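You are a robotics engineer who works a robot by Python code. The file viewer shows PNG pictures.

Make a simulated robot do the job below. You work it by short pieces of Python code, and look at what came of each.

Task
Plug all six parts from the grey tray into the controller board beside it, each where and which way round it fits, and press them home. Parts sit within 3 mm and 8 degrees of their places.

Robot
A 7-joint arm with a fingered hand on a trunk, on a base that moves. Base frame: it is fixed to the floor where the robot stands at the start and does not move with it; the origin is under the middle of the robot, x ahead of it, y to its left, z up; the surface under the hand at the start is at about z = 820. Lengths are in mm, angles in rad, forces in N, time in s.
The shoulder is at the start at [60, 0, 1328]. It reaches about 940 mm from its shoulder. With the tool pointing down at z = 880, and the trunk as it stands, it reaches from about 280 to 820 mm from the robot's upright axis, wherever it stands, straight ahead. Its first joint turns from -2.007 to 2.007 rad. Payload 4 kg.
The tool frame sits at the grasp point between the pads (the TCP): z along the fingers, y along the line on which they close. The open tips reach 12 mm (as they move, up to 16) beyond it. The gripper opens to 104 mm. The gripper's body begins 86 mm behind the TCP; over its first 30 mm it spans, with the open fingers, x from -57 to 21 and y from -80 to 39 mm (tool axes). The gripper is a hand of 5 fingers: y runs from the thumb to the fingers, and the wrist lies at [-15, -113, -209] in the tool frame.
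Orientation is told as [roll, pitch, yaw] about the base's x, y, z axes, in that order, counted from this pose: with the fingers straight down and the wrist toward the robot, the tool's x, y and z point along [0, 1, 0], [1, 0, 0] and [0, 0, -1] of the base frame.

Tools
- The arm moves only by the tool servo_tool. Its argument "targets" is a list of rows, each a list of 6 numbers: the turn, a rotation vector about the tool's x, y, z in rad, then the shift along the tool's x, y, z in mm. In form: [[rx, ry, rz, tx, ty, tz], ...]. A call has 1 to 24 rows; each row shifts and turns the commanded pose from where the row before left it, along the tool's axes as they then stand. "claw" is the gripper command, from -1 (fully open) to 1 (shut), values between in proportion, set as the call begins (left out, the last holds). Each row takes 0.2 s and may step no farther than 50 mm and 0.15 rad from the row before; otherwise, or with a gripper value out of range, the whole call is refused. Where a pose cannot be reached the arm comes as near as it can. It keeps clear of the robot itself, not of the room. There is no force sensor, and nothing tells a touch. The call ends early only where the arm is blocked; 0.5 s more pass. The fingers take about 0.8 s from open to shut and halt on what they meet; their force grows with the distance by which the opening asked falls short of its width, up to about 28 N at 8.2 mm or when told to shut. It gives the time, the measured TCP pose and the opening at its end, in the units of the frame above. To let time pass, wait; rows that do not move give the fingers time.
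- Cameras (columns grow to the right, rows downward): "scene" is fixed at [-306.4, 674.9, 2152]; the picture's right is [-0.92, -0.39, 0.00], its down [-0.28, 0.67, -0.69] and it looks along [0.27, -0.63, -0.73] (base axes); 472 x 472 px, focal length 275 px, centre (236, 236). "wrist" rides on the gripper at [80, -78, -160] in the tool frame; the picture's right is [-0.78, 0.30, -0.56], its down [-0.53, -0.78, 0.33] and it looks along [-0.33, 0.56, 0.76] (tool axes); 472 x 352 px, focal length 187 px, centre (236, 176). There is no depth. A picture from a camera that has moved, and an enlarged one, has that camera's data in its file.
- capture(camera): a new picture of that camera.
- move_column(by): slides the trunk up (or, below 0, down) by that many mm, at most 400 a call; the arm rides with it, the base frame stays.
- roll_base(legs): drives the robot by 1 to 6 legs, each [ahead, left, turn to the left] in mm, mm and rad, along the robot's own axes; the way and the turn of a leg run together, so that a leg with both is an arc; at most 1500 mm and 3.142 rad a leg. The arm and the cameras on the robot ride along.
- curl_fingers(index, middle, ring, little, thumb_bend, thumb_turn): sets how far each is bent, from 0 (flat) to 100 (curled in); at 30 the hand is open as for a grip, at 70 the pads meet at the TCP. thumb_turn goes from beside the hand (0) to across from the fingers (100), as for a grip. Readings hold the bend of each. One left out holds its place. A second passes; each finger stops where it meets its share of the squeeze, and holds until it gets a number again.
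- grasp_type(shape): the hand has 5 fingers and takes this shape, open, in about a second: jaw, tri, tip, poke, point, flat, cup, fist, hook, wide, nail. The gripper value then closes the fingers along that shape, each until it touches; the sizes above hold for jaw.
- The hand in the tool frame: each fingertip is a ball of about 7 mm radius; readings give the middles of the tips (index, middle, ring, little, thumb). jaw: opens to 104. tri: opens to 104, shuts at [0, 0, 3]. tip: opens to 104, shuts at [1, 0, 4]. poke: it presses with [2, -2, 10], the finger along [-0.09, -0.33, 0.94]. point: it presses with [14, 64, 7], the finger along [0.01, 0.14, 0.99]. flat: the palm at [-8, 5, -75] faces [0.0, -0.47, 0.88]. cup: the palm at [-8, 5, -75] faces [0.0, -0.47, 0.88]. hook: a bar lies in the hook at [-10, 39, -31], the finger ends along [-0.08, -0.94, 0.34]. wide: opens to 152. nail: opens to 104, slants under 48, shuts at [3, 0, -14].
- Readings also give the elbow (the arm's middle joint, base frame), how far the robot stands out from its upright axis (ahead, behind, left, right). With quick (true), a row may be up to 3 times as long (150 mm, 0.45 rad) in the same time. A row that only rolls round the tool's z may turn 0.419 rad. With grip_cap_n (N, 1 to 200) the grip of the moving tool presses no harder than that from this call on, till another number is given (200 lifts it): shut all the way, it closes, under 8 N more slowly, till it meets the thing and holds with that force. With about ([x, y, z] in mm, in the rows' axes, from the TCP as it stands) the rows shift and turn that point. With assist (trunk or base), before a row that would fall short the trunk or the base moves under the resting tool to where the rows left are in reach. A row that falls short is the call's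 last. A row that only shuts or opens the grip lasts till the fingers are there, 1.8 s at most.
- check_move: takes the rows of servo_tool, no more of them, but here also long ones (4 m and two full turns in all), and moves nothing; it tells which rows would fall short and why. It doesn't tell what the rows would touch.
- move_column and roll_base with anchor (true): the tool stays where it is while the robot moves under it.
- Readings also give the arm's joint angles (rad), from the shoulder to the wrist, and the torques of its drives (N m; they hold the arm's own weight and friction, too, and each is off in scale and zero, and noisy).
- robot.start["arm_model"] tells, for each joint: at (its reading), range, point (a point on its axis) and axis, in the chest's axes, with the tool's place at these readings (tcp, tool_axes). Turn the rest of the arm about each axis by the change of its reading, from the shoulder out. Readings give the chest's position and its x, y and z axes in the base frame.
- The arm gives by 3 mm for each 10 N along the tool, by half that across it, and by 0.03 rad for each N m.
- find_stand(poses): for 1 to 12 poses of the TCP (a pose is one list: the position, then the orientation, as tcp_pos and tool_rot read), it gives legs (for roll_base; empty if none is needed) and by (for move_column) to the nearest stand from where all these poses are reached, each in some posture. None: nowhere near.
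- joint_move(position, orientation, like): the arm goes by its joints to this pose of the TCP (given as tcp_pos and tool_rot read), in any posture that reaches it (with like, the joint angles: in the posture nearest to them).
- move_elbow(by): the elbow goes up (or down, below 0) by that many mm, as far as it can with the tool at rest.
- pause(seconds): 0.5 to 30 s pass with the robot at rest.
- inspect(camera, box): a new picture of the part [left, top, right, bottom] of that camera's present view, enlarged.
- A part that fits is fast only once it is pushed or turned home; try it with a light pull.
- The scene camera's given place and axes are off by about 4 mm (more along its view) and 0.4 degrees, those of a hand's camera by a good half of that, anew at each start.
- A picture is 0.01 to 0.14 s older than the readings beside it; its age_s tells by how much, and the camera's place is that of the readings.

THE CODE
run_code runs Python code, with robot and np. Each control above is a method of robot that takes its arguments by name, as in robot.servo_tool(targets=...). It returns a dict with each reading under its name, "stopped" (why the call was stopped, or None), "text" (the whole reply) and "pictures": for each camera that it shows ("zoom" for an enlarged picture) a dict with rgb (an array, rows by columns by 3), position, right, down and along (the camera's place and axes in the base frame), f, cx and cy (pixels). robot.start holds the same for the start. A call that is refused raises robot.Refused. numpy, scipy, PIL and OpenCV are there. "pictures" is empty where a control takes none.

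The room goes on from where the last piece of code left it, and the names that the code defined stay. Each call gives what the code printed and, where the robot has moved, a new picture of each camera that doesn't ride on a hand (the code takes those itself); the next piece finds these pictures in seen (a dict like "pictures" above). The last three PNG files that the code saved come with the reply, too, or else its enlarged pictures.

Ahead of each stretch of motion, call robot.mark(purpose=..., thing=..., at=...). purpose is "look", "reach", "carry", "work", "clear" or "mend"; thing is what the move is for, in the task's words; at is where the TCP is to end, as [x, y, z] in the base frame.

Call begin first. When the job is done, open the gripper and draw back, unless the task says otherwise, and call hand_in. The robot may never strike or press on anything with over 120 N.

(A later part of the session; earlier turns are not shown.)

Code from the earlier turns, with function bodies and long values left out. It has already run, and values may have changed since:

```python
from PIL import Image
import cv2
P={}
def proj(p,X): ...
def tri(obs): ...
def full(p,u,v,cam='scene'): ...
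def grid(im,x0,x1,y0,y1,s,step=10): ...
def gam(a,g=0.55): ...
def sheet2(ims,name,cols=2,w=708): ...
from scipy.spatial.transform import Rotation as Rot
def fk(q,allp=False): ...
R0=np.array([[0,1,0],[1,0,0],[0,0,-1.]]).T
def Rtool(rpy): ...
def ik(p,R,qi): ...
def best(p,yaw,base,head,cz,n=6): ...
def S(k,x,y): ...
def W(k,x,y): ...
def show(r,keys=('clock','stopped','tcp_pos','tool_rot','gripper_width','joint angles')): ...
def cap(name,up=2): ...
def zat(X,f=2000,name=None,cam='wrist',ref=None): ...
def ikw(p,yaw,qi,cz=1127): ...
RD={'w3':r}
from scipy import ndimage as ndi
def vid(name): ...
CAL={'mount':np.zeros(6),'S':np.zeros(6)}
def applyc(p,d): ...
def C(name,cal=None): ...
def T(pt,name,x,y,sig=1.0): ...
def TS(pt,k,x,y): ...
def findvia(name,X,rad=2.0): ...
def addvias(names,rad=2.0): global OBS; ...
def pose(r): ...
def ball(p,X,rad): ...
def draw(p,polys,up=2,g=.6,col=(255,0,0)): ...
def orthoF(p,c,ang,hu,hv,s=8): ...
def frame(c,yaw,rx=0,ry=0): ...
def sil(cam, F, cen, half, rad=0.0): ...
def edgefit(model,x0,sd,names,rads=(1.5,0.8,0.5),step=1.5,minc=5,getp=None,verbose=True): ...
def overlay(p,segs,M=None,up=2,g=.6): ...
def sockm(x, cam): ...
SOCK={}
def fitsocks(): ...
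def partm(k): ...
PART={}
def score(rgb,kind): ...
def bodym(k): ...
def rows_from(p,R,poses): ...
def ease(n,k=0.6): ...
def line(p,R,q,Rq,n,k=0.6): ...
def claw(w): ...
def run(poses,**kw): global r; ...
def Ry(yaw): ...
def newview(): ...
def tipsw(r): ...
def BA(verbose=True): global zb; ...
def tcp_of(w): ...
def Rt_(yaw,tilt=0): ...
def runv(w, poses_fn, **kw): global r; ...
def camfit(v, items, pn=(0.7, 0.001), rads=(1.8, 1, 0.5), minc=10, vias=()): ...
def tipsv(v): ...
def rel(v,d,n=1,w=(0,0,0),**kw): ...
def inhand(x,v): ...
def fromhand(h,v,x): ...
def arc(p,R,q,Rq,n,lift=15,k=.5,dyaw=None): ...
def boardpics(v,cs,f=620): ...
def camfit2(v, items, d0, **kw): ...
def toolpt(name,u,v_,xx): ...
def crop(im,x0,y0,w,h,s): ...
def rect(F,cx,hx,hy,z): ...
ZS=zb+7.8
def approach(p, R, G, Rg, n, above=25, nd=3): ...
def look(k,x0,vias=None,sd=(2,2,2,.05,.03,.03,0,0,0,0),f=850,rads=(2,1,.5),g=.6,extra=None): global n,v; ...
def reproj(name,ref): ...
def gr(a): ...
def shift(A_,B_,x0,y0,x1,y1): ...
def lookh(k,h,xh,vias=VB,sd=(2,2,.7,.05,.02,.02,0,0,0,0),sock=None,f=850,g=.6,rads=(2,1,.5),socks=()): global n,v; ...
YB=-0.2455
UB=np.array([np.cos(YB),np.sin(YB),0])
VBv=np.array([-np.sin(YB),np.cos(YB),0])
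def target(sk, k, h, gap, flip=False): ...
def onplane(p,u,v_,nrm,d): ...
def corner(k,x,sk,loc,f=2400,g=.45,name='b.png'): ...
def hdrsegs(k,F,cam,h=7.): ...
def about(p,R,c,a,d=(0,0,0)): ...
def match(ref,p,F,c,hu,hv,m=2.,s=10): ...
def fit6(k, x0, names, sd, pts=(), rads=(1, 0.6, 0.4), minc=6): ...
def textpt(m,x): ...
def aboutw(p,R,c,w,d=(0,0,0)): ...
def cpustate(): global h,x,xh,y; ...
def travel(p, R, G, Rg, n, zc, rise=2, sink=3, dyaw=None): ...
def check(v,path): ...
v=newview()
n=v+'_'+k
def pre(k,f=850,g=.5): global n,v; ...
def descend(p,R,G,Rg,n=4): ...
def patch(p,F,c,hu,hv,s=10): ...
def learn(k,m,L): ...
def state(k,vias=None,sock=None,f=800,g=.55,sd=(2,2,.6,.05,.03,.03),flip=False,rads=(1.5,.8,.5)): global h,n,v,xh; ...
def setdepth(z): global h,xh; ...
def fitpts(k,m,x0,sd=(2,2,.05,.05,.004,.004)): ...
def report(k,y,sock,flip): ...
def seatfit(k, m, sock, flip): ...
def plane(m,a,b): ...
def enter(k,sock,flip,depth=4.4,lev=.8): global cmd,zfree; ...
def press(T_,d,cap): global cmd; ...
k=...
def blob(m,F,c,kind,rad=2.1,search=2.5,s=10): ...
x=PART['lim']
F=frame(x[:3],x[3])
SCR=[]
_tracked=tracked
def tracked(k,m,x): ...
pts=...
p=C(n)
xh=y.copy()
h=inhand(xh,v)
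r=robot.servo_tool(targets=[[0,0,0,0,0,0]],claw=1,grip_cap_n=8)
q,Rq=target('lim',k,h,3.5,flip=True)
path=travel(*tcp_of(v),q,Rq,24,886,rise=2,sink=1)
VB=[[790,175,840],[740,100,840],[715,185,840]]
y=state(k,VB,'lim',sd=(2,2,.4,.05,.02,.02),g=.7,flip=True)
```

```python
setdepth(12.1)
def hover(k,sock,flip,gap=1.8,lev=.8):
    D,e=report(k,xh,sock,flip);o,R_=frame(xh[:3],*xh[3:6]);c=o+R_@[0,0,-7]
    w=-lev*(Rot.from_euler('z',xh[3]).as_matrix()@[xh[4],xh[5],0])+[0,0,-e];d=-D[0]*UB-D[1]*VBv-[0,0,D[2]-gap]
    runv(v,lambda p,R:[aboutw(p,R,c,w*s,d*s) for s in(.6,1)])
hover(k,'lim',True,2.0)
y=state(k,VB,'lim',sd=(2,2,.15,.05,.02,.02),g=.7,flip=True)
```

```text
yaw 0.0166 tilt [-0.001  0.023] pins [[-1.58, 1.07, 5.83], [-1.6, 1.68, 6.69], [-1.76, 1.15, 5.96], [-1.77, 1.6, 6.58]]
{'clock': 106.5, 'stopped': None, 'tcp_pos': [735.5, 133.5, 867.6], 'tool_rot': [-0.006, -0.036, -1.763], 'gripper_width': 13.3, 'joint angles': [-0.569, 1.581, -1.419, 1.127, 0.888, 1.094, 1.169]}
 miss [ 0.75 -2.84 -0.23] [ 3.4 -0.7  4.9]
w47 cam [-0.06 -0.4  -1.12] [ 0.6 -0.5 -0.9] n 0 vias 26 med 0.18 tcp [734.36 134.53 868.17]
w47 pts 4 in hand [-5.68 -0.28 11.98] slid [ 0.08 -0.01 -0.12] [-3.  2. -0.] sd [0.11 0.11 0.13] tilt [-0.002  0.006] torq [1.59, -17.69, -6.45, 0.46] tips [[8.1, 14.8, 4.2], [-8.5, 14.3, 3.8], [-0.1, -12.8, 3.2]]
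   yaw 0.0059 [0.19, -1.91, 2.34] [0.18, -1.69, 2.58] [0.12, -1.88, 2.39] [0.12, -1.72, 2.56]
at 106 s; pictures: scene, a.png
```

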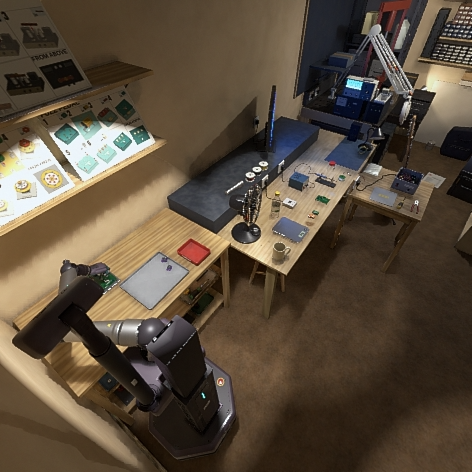

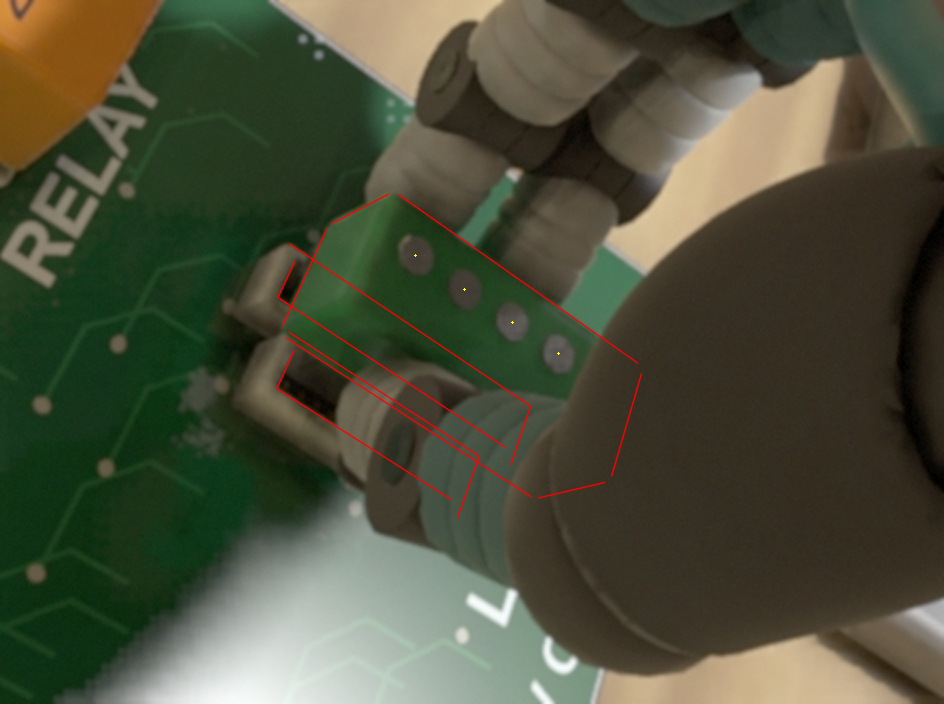

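```python
hover(k,'lim',True,1.3)
y=state(k,VB,'lim',sd=(2,2,.15,.05,.02,.02),g=.7,flip=True)
```

```text
yaw 0.0059 tilt [-0.002  0.006] pins [[0.19, -1.91, 2.34], [0.18, -1.69, 2.58], [0.12, -1.88, 2.39], [0.12, -1.72, 2.56]]
{'clock': 107.0, 'stopped': None, 'tcp_pos': [735.5, 136.0, 867.0], 'tool_rot': [-0.009, -0.036, -1.771], 'gripper_width': 13.4, 'joint angles': [-0.569, 1.585, -1.421, 1.119, 0.885, 1.105, 1.183]}
 miss [ 0.76 -0.28  0.02] [-0.5 -1.9 -2.9]
w48 cam [-0.36 -0.91  0.4 ] [ 0.5 -0.5 -0.6] n 0 vias 28 med 0.18 tcp [734.78 136.46 867.28]
w48 pts 4 in hand [-5.65 -0.5  11.89] slid [ 0.04 -0.22 -0.09] [ 2.  3. -3.] sd [0.11 0.11 0.13] tilt [-0.003  0.008] torq [0.88, -17.71, -6.42, 0.17] tips [[8.1, 14.8, 4.2], [-8.5, 14.3, 3.8], [-0.1, -12.8, 3.2]]
   yaw -0.0001 [0.11, 0.44, 1.5] [0.11, 0.44, 1.79] [0.12, 0.44, 1.57] [0.11, 0.44, 1.78]
at 107 s; pictures: scene, a.png
```

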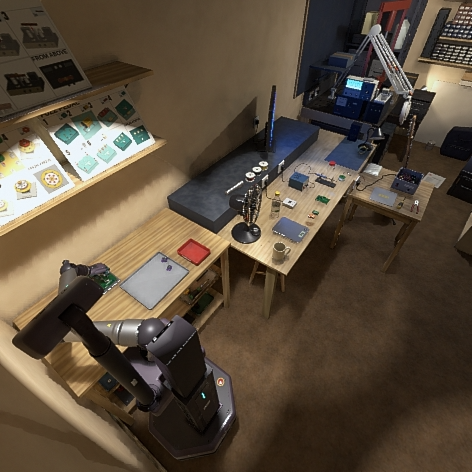

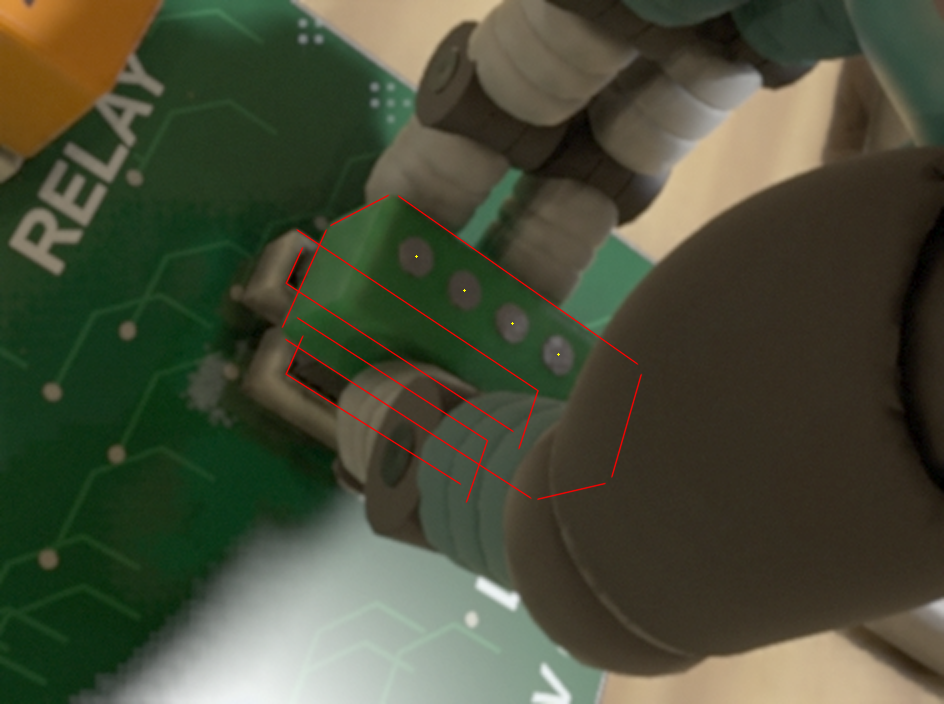

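```python
robot.mark(purpose='work',thing='terminal block (LIMITS)',at=[734.7,136.5,858])
zfree=tcp_of(v)[0][2];cmd=6
runv(v,lambda p,R:[(p+[0,0,-z_],R) for z_ in(1.5,3,4.5,6)])
y=state(k,VB,'lim',sd=(2,2,.3,.05,.02,.02),g=.7,flip=True)
corner(k,y,'lim',[-12,-5,-4])
```

```text
{'clock': 108.0, 'stopped': None, 'tcp_pos': [736.6, 136.9, 864.0], 'tool_rot': [-0.008, -0.039, -1.771], 'gripper_width': 13.1, 'joint angles': [-0.569, 1.592, -1.417, 1.115, 0.885, 1.101, 1.192]}
 miss [1.82 0.44 2.72] [-2.7  1.4 -0.1]
w49 cam [0.24 1.41 0.1 ] [-0.4 -0.  -0.1] n 0 vias 28 med 0.2 tcp [735.23 136.79 864.13]
w49 pts 4 in hand [-6.25 -0.08 11.38] slid [-0.6   0.42 -0.51] [-18. -49.  -3.] sd [0.14 0.13 0.2 ] tilt [ 0.02  -0.039] torq [1.52, -15.61, -3.69, 0.45] tips [[8.1, 14.8, 4.2], [-8.5, 14.3, 3.8], [-0.1, -12.8, 3.2]]
   yaw 0.0016 [-0.39, 0.22, -0.14] [-0.42, 0.27, -1.58] [-0.41, 0.23, -0.54] [-0.43, 0.26, -1.6]
at 108 s; pictures: scene, a.png, b.png
```

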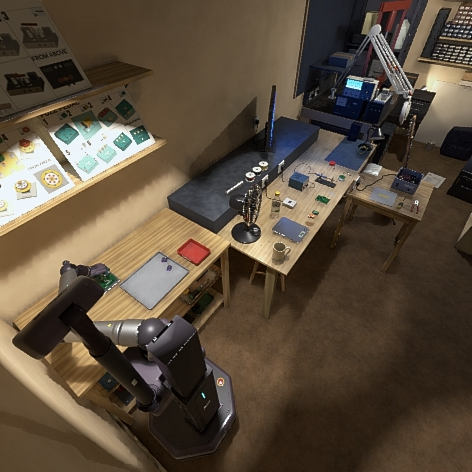

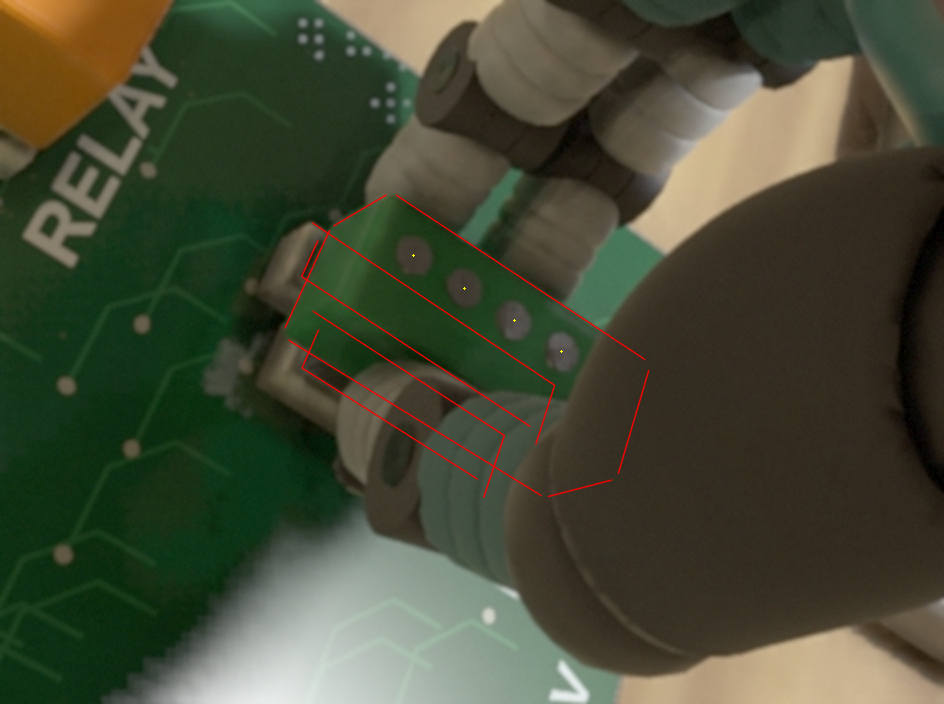

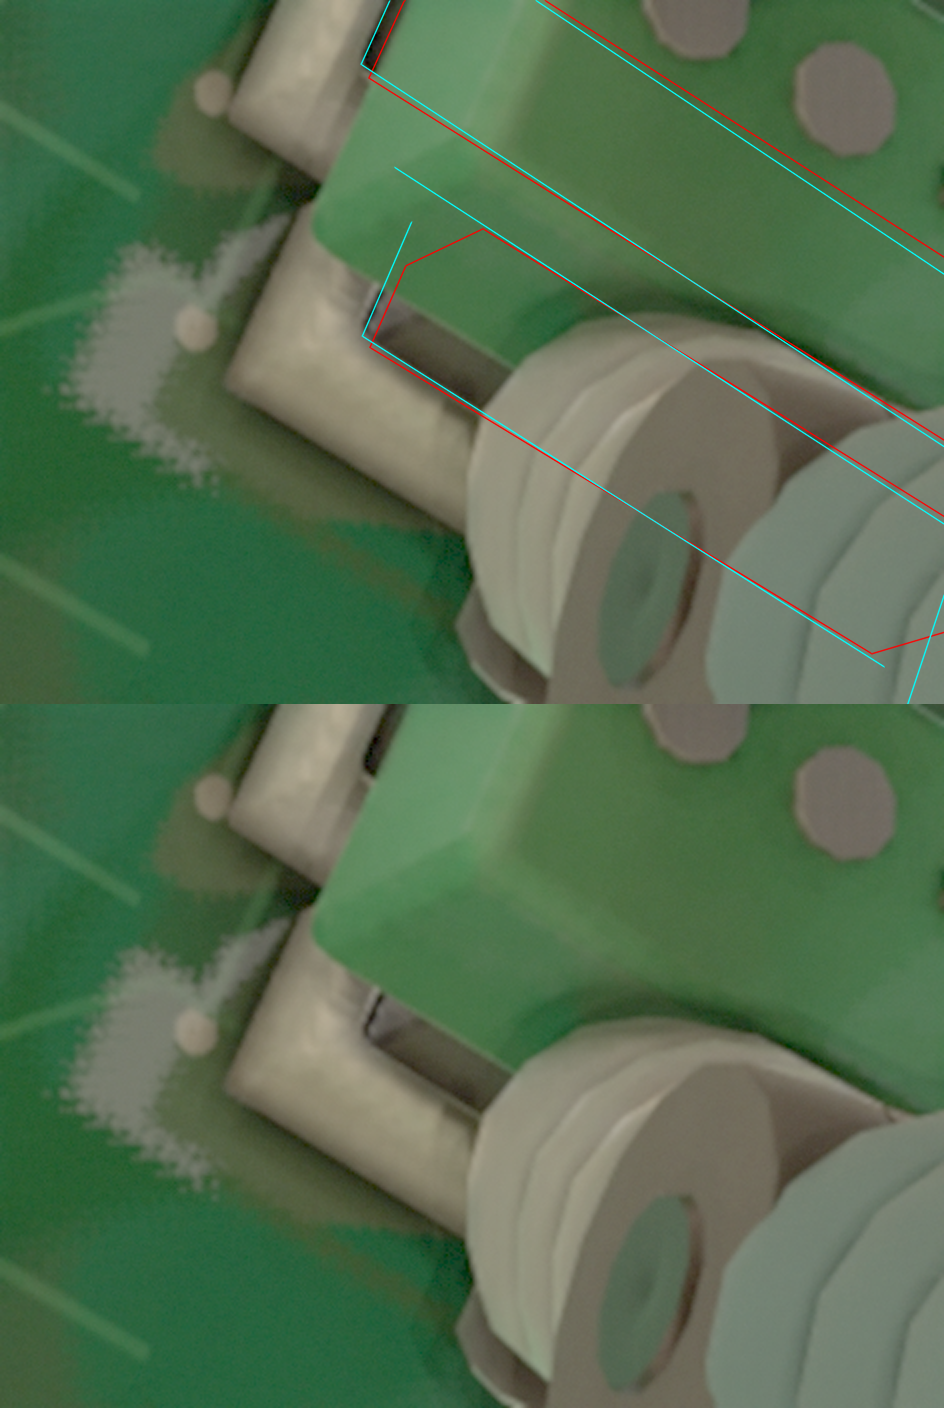

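```python
c=xh[:3]-[0,0,6];cmd+=6
runv(v,lambda p,R:[aboutw(p,R,c,-.04*VBv*min(1,s*1.5),.3*UB+[0,0,-6*s]) for s in(.15,.45,.75,1)],claw=1,grip_cap_n=20)
y=state(k,VB,'lim',sd=(2,2,.6,.05,.03,.03),g=.7,flip=True)
```

```text
{'clock': 109.1, 'stopped': None, 'tcp_pos': [735.9, 137.3, 861.6], 'tool_rot': [0.023, -0.045, -1.771], 'gripper_width': 13.1, 'joint angles': [-0.585, 1.597, -1.414, 1.145, 0.897, 1.061, 1.199]}
 miss [1.06 0.42 3.23] [-1.9 12.   0.7]
w50 cam [-0.53  0.2  -0.48] [-0.2 -0.2  0.3] n 0 vias 28 med 0.16 tcp [735.73 136.73 861.47]
w50 pts 4 in hand [-6.73  0.36  9.94] slid [-0.49  0.44 -1.44] [ 22. -84.   9.] sd [0.15 0.16 0.26] tilt [ 0.005 -0.092] torq [1.2, -12.75, -0.75, 1.91] tips [[8.1, 14.8, 4.2], [-8.8, 12.7, 2.7], [0.4, -12.2, 2.3]]
   yaw -0.0071 [-0.4, 0.1, -0.61] [-0.56, -0.17, -4.02] [-0.35, 0.06, -1.12] [-0.46, -0.14, -3.62]
at 109 s; pictures: scene, a.png
```

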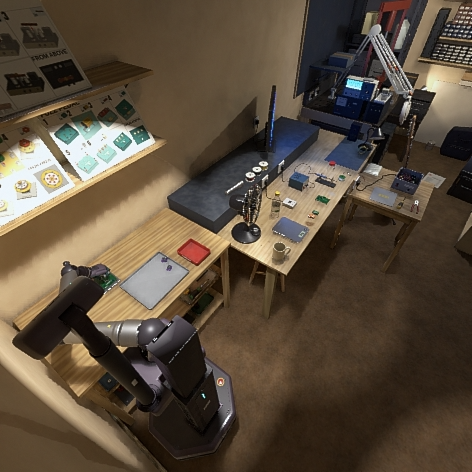

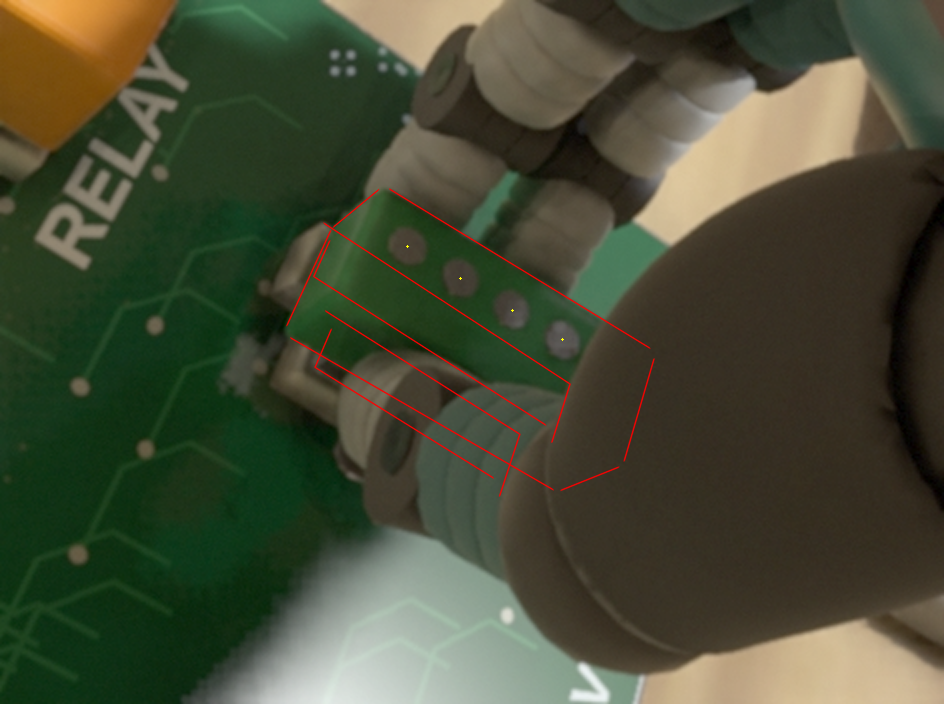

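```python
c=xh[:3]+14*UB-[0,0,5];cmd+=6
runv(v,lambda p,R:[aboutw(p,R,c,-.09*VBv*min(1,s*1.3),.8*UB*min(1,2*s)+[0,0,-5.2*s]) for s in(.2,.45,.75,1)])
y=state(k,VB,'lim',sd=(2,2,.6,.05,.04,.04),g=.7,flip=True)
corner(k,y,'lim',[-12,-5,-4])
```

```text
{'clock': 110.4, 'stopped': None, 'tcp_pos': [736.0, 135.8, 860.0], 'tool_rot': [0.118, -0.048, -1.773], 'gripper_width': 14.4, 'joint angles': [-0.632, 1.592, -1.41, 1.239, 0.949, 0.962, 1.199]}
 miss [ 0.78 -1.06  4.47] [-0.5 -3.   0.3]
w51 cam [-0.29  0.46  0.27] [-0.1 -0.2  0.1] n 0 vias 25 med 0.17 tcp [735.42 136.67 858.75]
w51 pts 4 in hand [-6.95  0.42  8.28] slid [-0.22  0.06 -1.66] [  16. -148.   -0.] sd [0.13 0.19 0.3 ] tilt [-0.002 -0.149] torq [2.0, -9.31, 1.45, 1.68] tips [[8.7, 13.7, 4.2], [-8.1, 12.8, 3.5], [0.8, -12.2, 1.6]]
   yaw -0.0099 [-0.42, 0.04, -1.21] [-0.83, -0.32, -6.69] [-0.37, -0.01, -1.93] [-0.66, -0.27, -5.93]
at 110 s; pictures: scene, a.png, b.png
```

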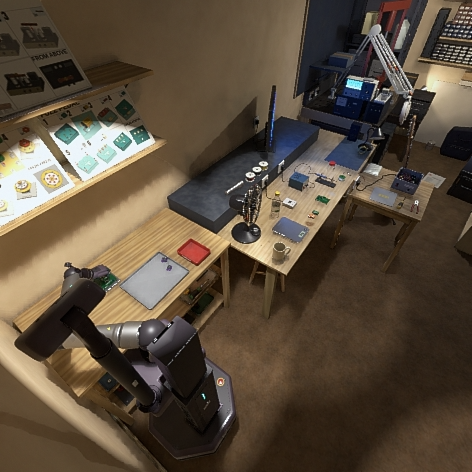

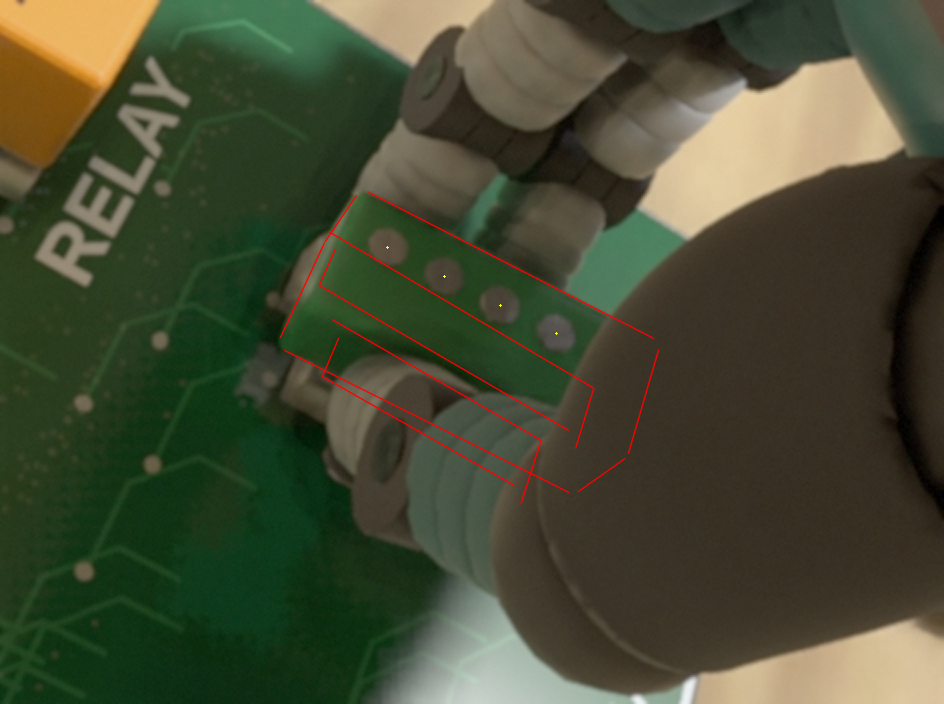

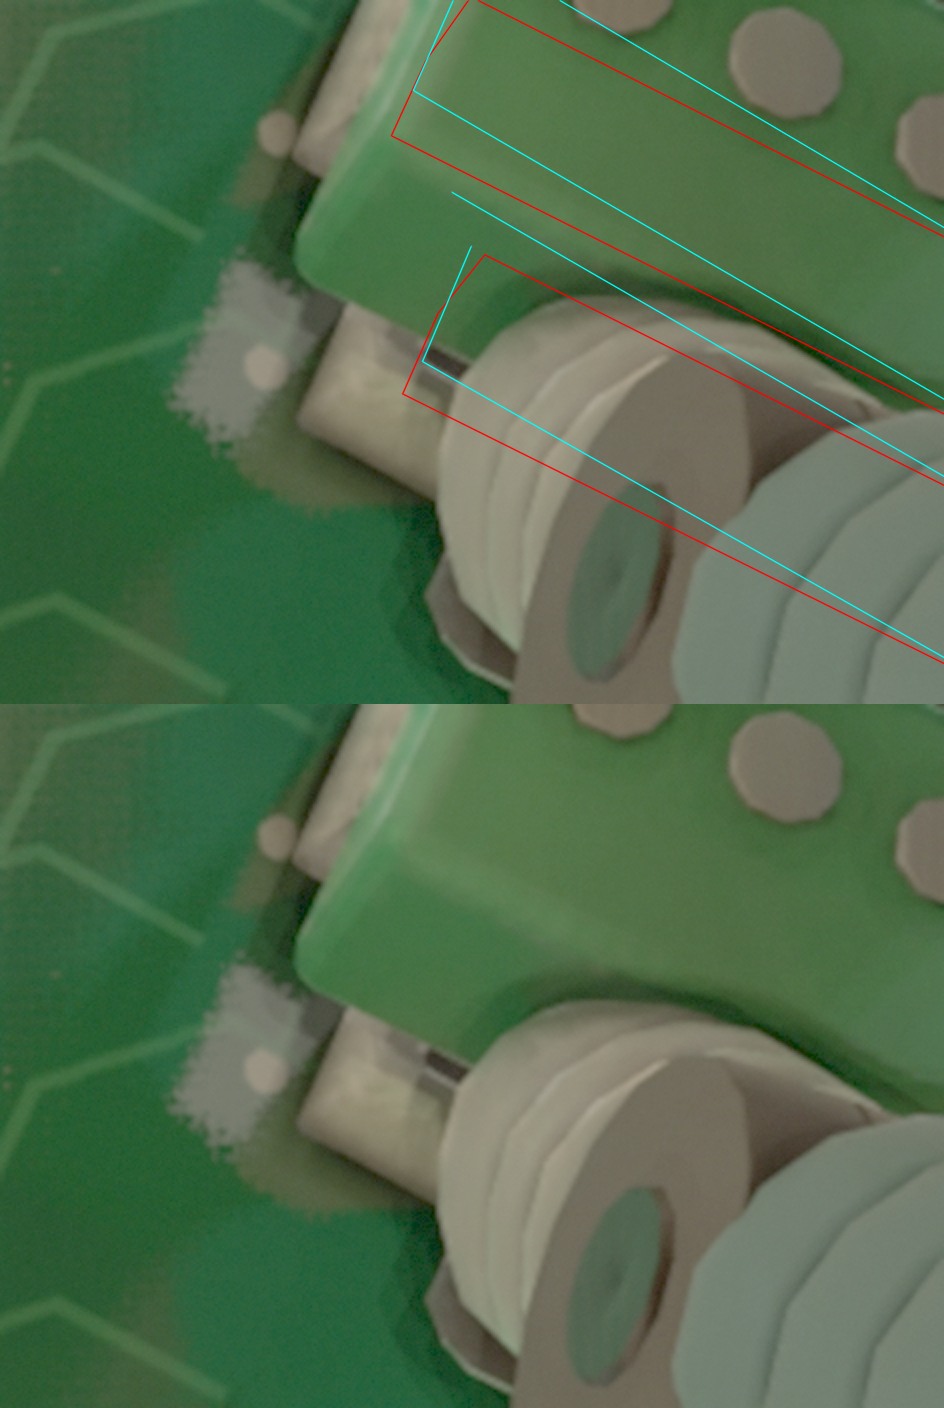

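```python
over=cmd-(zfree-tcp_of(v)[0][2]);print('overtravel',over)
robot.mark(purpose='mend',thing='terminal block (LIMITS)',at=[726,138,864])
p,R=tcp_of(v);ytilt=xh.copy()
rel(v,[0,0,over-1],2)
Rg=Rt_(YB-np.pi/2,-.015);G=np.array([*SOCK['lim'][:2],ZS+17.0])-3.0*UB-.5*VBv
runv((p,R),lambda p,R:[(p,R)]+line(p,R,G,Rg,3),claw=claw(28))
def lookat(k,x0,sock,flip,sd=(2,2,1.5,.05,.04,.06),g=.7):
    global h,xh,v,n
    v=newview();n=v+'_'+k;zat(x0[:3]+[0,0,x0[8]/2],800,n,ref=P[v]);camfit(v,[],pn=(.9,.001),rads=(1.8,1.2,.8),vias=boardpics(v,VB)+[n])
    y=x0
    for it in range(2):
        pts=tracked(k,n,y);x1=x0.copy();y,s=fit6(k,y,[n],sd,pts,rads=(2,1.2,.8,.5))
    xh=y;h=inhand(y,v);print('pts',len(pts),'in hand',h[0].round(2),'torq',r['joint torques'][:4],'tips',np.array(r['fingertips'])[[0,1,4]].tolist());report(k,y,sock,flip);p=C(n)
    Image.fromarray(overlay(p,partm(k)(y,p['position']),[(0,q[2]) for q in pts],g=g)).save('a.png');return y
y=lookat(k,ytilt,'lim',True)
```

```text
overtravel 9.469835712639792
{'clock': 111.1, 'stopped': None, 'tcp_pos': [735.2, 137.0, 860.8], 'tool_rot': [0.113, -0.046, -1.774], 'gripper_width': 14.0, 'joint angles': [-0.632, 1.585, -1.408, 1.241, 0.946, 0.965, 1.196]}
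 miss [-0.22  0.33 -6.42] [ 3.9  3.6 -3.2]
{'clock': 113.1, 'stopped': None, 'tcp_pos': [725.0, 137.7, 863.5], 'tool_rot': [0.001, -0.013, -1.826], 'gripper_width': 30.8, 'joint angles': [-0.578, 1.567, -1.408, 1.152, 0.885, 1.121, 1.21]}
 miss [-0.99  0.18 -0.26] [ 1.7 -1.5 -9.7]
w52 cam [ 0.38 -0.43 -0.46] [ 0.3 -0.2 -0.4] n 0 vias 25 med 0.22 tcp [724.57 138.54 863.31]
pts 5 in hand [ 5.1  -0.24 13.03] torq [1.78, -18.34, -6.76, 0.09] tips [[8.2, 20.8, 4.3], [-9.1, 21.6, 3.3], [0.3, -22.1, 2.2]]
   yaw -0.0097 tilt [ 0.005 -0.112] pins [[-0.22, 0.31, -1.34], [-0.45, -0.06, -5.46], [-0.15, 0.26, -1.95], [-0.32, -0.01, -4.95]]
at 113 s; pictures: scene, a.png
```

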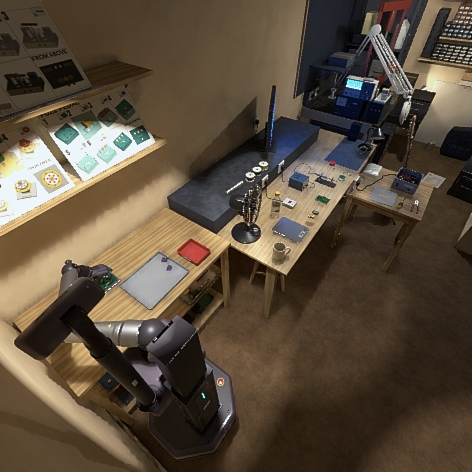

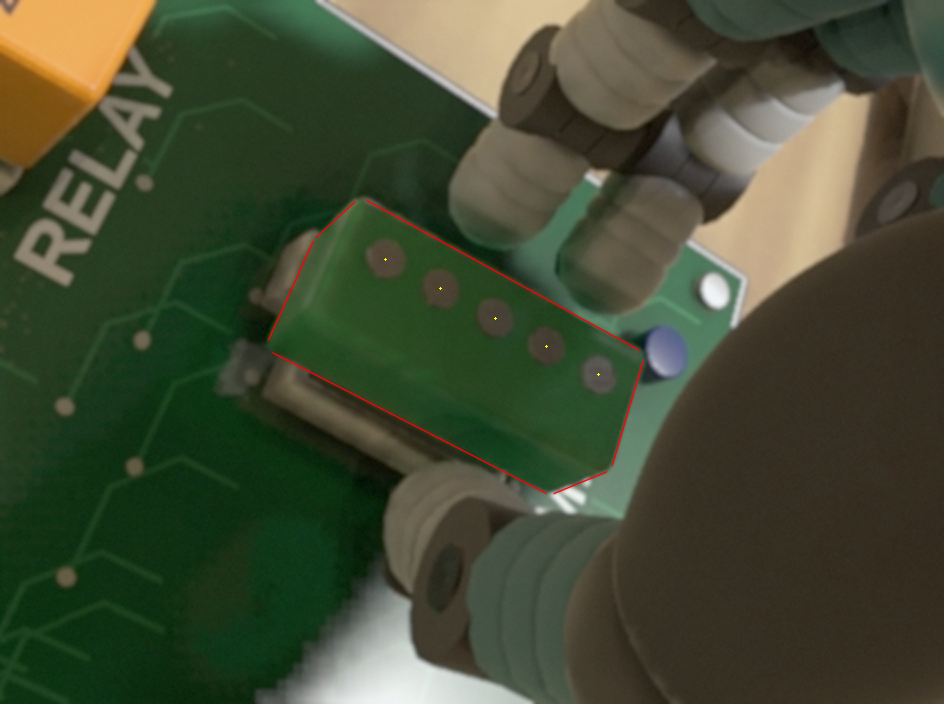

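```python
robot.mark(purpose='work',thing='terminal block (LIMITS)',at=[725,138.5,858])
r=robot.servo_tool(targets=[[0,0,0,0,0,0]],claw=1,grip_cap_n=22);show(r)
zfree=tcp_of(v)[0][2];cmd=0
press(16,.6*UB,22)
x0=xh.copy();x0[2]=ZS+.5;x0[5]=-.01
y=lookat(k,x0,'lim',True);over=cmd-(zfree-tcp_of(v)[0][2]);print('overtravel',over);seatfit(k,n,'lim',True)
corner(k,y,'lim',[-12,-5,-4])
```

```text
{'clock': 115.0, 'stopped': None, 'tcp_pos': [724.8, 138.5, 863.3], 'tool_rot': [0.001, -0.015, -1.827], 'gripper_width': 8.8, 'joint angles': [-0.576, 1.567, -1.41, 1.152, 0.883, 1.122, 1.211]}
{'clock': 116.6, 'stopped': None, 'tcp_pos': [725.5, 136.5, 858.8], 'tool_rot': [0.007, -0.019, -1.83], 'gripper_width': 8.9, 'joint angles': [-0.572, 1.578, -1.401, 1.145, 0.883, 1.11, 1.225]}
 miss [ 0.34 -1.9  11.49] [-5.8 -4.5 -4.5]
w53 cam [ 0.08 -0.71 -0.21] [ 0.1 -0.   0.2] n 0 vias 24 med 0.15 tcp [723.72 137.36 858.17]
pts 5 in hand [ 5.39 -1.45 11.34] torq [0.94, -9.79, 2.03, -1.49] tips [[9.0, 10.7, 3.2], [-8.0, 12.0, 3.9], [-0.7, -14.0, 2.6]]
   yaw 0.0031 tilt [-0.011 -0.004] pins [[0.33, -0.02, -6.88], [0.33, 0.1, -7.03], [0.3, -0.0, -6.79], [0.3, 0.08, -6.9]]
overtravel 10.86236002897158
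   seat: marks 5 underside over rim 0.27 uv [ 0.43 -0.12]
at 117 s; pictures: scene, a.png, b.png
```

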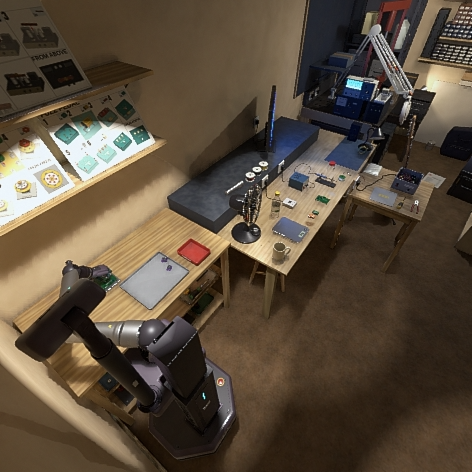

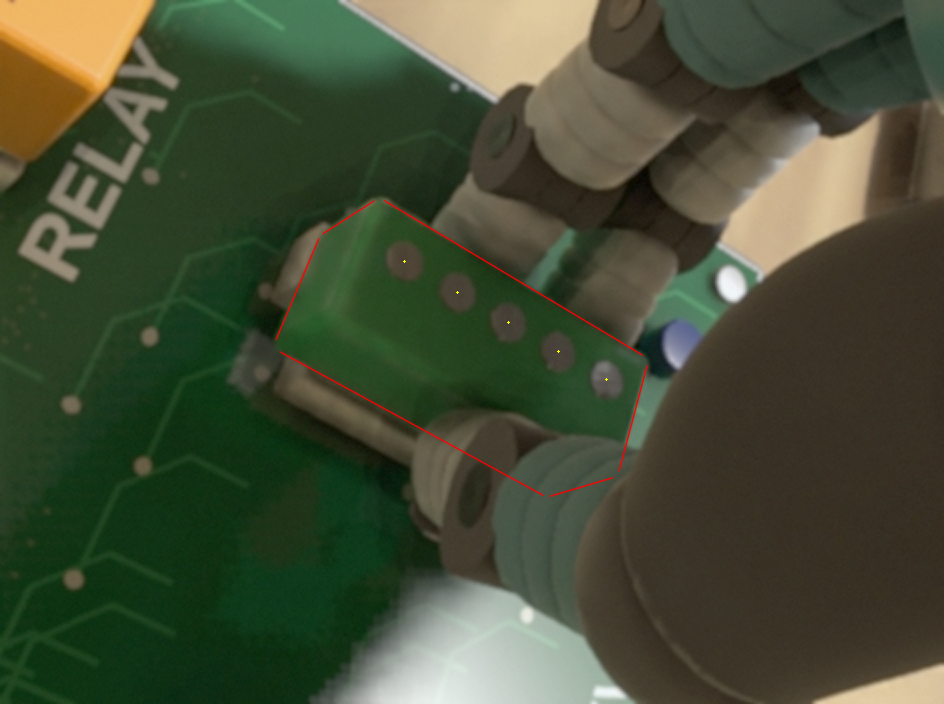

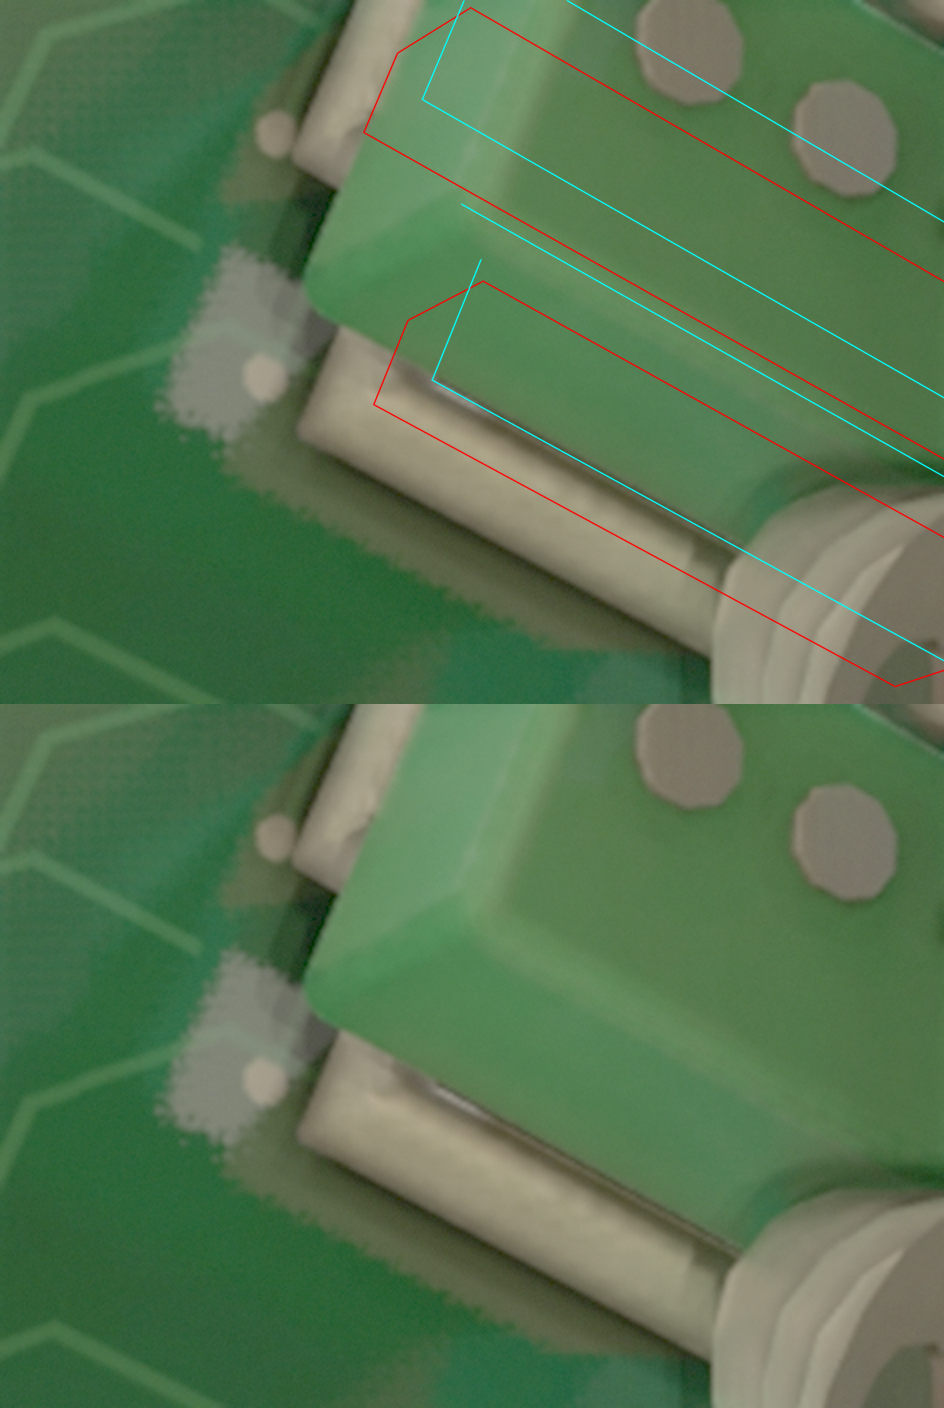

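```python
z1=xh[2]
runv(v,lambda p,R:[(p+[0,0,z_],R) for z_ in(-2.5,-5,-5,-5,2,9,over+2.5)])
y=lookat(k,xh,'lim',True);z2=seatfit(k,n,'lim',True)[2]
```

```text
{'clock': 118.6, 'stopped': None, 'tcp_pos': [725.4, 139.0, 859.9], 'tool_rot': [0.0, -0.013, -1.829], 'gripper_width': 8.7, 'joint angles': [-0.574, 1.552, -1.4, 1.152, 0.866, 1.122, 1.213]}
 miss [  1.68   1.64 -11.64] [ 7.5  6.9 -1.1]
w54 cam [ 0.15  0.1  -0.19] [ 0.  -0.1 -0.1] n 0 vias 25 med 0.16 tcp [723.84 137.49 859.18]
pts 5 in hand [ 5.37 -1.2  12.24] torq [-0.66, -19.6, -6.92, -1.14] tips [[9.2, 11.8, 3.8], [-8.0, 12.0, 3.9], [-0.7, -14.0, 2.6]]
   yaw 0.0035 tilt [-0.003 -0.009] pins [[0.27, -0.12, -6.68], [0.27, 0.01, -7.01], [0.23, -0.1, -6.69], [0.23, -0.0, -6.93]]
   seat: marks 5 underside over rim 0.43 uv [0.47 0.  ]
at 119 s; pictures: scene, a.png
```

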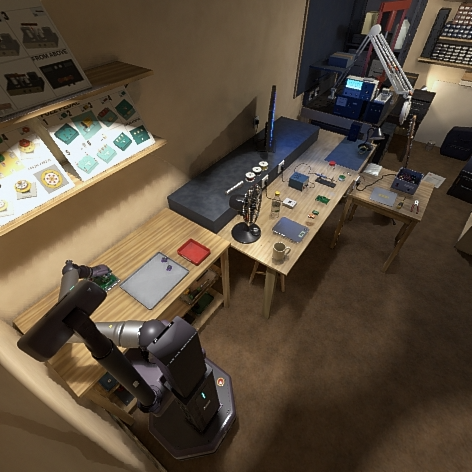

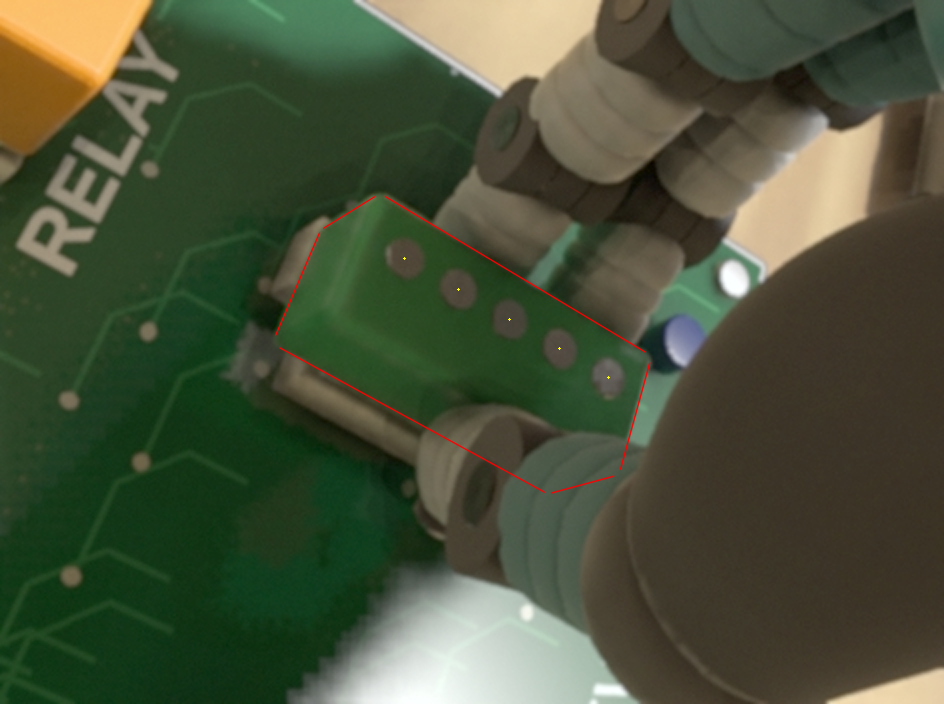

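```python
robot.mark(purpose='clear',thing='terminal block (LIMITS)',at=[724,137.5,900])
p,R=tcp_of(v)
r=robot.servo_tool(targets=[[0,0,0,0,0,0]],claw=claw(29));show(r)
runv((p,R),lambda p,R:line(p,R,p+[0,0,40],R,3))
v=newview();boardpics(v,VB);camfit(v,[],pn=(.9,.001),rads=(1.8,1.2,.8),vias=[v+'_v%d'%i for i in range(3)])
ims=[gam(zat([*SOCK[s][:2],852],900,v+'_'+s,ref=P[v])['rgb'],.7) for s in['cpu','disp','relay','lim']];sheet2(ims,'b.png')
k='b';psi=PART[k][3]+np.pi/2;Rg=Rt_(psi,-.015)
G=np.array([*PART[k][:2],833.2+10.6])+Ry(psi)@[.3,.9,0]
robot.mark(purpose='reach',thing='axis driver 1',at=G.tolist())
r=robot.roll_base(legs=[[0,-115,0]]);show(r);print(r['robot x, y, heading'],np.array(r['chest position'])@UB,np.array(r['chest position'])@VBv)
v=newview()
path=travel(*tcp_of(v),G+[0,0,19],Rg,20,900,rise=0,sink=1);check(v,path)
```

```text
{'clock': 120.1, 'stopped': None, 'tcp_pos': [725.9, 137.9, 860.5], 'tool_rot': [0.0, -0.013, -1.827], 'gripper_width': 30.3, 'joint angles': [-0.572, 1.552, -1.4, 1.15, 0.866, 1.122, 1.213]}
{'clock': 121.3, 'stopped': None, 'tcp_pos': [725.9, 139.0, 899.6], 'tool_rot': [0.001, -0.014, -1.827], 'gripper_width': 30.3, 'joint angles': [-0.579, 1.484, -1.421, 1.161, 0.826, 1.161, 1.183]}
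 miss [2.06 1.51 0.42] [-1.6 -0.1  1.8]
w55 cam [-0.03  0.26 -0.85] [ 0.4 -0.3 -0.7] n 0 vias 25 med 0.26 tcp [724.81 138.5  899.36]
{'clock': 122.9, 'stopped': None, 'tcp_pos': [699.4, 24.5, 900.5], 'tool_rot': [0.001, -0.016, -1.827], 'gripper_width': 30.5, 'joint angles': [-0.579, 1.484, -1.421, 1.161, 0.826, 1.161, 1.183]}
[84.3, 288.3, -0.239] 11.460261222916591 301.52630467788794
max turn 0.128 max step 20.4 every row is in reach
at 123 s; pictures: scene, b.png
```

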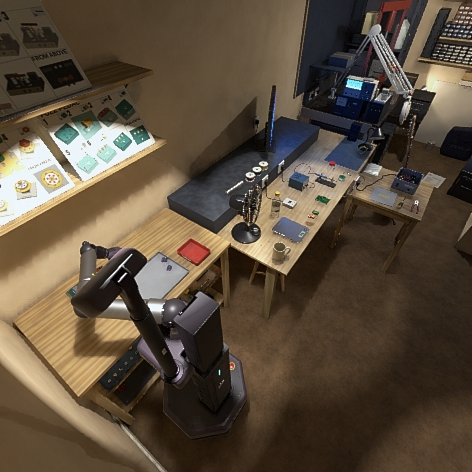

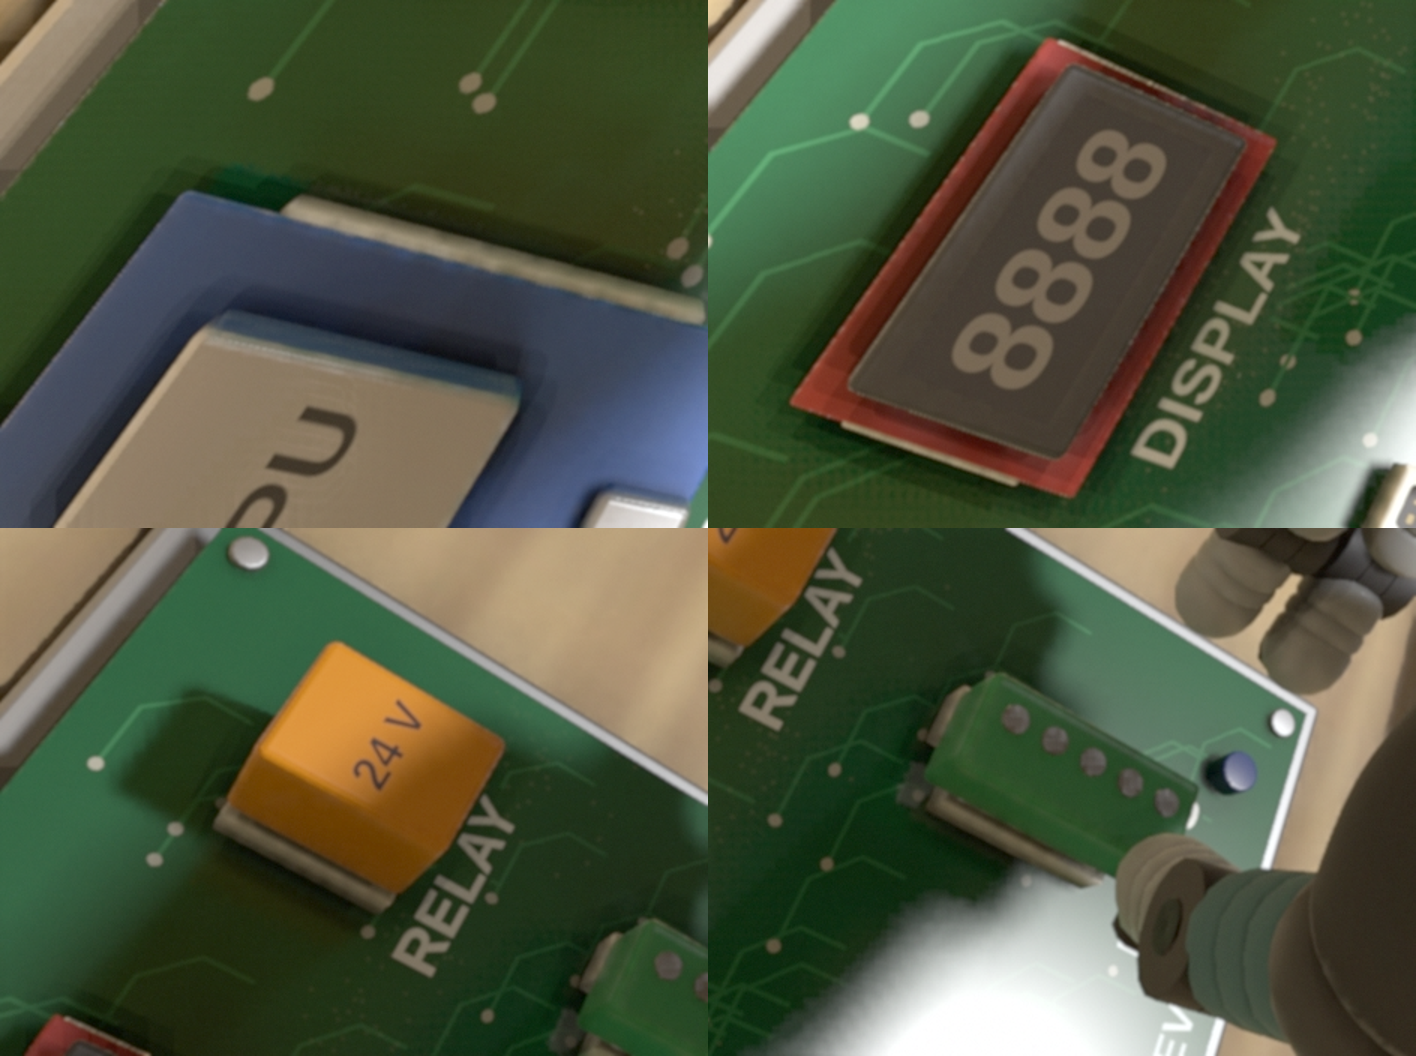

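```python
ims=[]
for kk in'ab':
    m=v+'_'+kk;zat([*PART[kk][:2],835],2900,m,ref=P[v]);p=C(m);x=PART[kk]
    ims.append(overlay(p,hdrsegs(kk,frame([x[0],x[1],831.6],x[3]),p['position']),g=.5))
sheet2(ims,'b.png')
runv(v,lambda p,R:path)
pre(k,g=.55)
```

```text
{'clock': 128.4, 'stopped': None, 'tcp_pos': [444.0, -76.1, 862.9], 'tool_rot': [-0.001, -0.018, 0.215], 'gripper_width': 30.5, 'joint angles': [1.496, 1.012, 0.829, 1.796, -0.04, 0.431, -1.421]}
 miss [2.93 0.93 0.1 ] [-0.3 -3.1 -5.6]
w57 cam [ 0.38  0.53 -1.35] [-0.2  0.2 -0. ] n 36 vias 0 med 0.4 tcp [443.16 -75.71 862.13]
in hand [-1.16 -3.74 29.74] torq [0.86, -13.95, 6.96, -1.68, 0.41, -0.08, 0.09] tips [[8.7, 22.0, 4.8], [-7.6, 22.3, 3.0], [-0.2, -23.2, 3.0]]
at 128 s; pictures: scene, b.png, a.png
```

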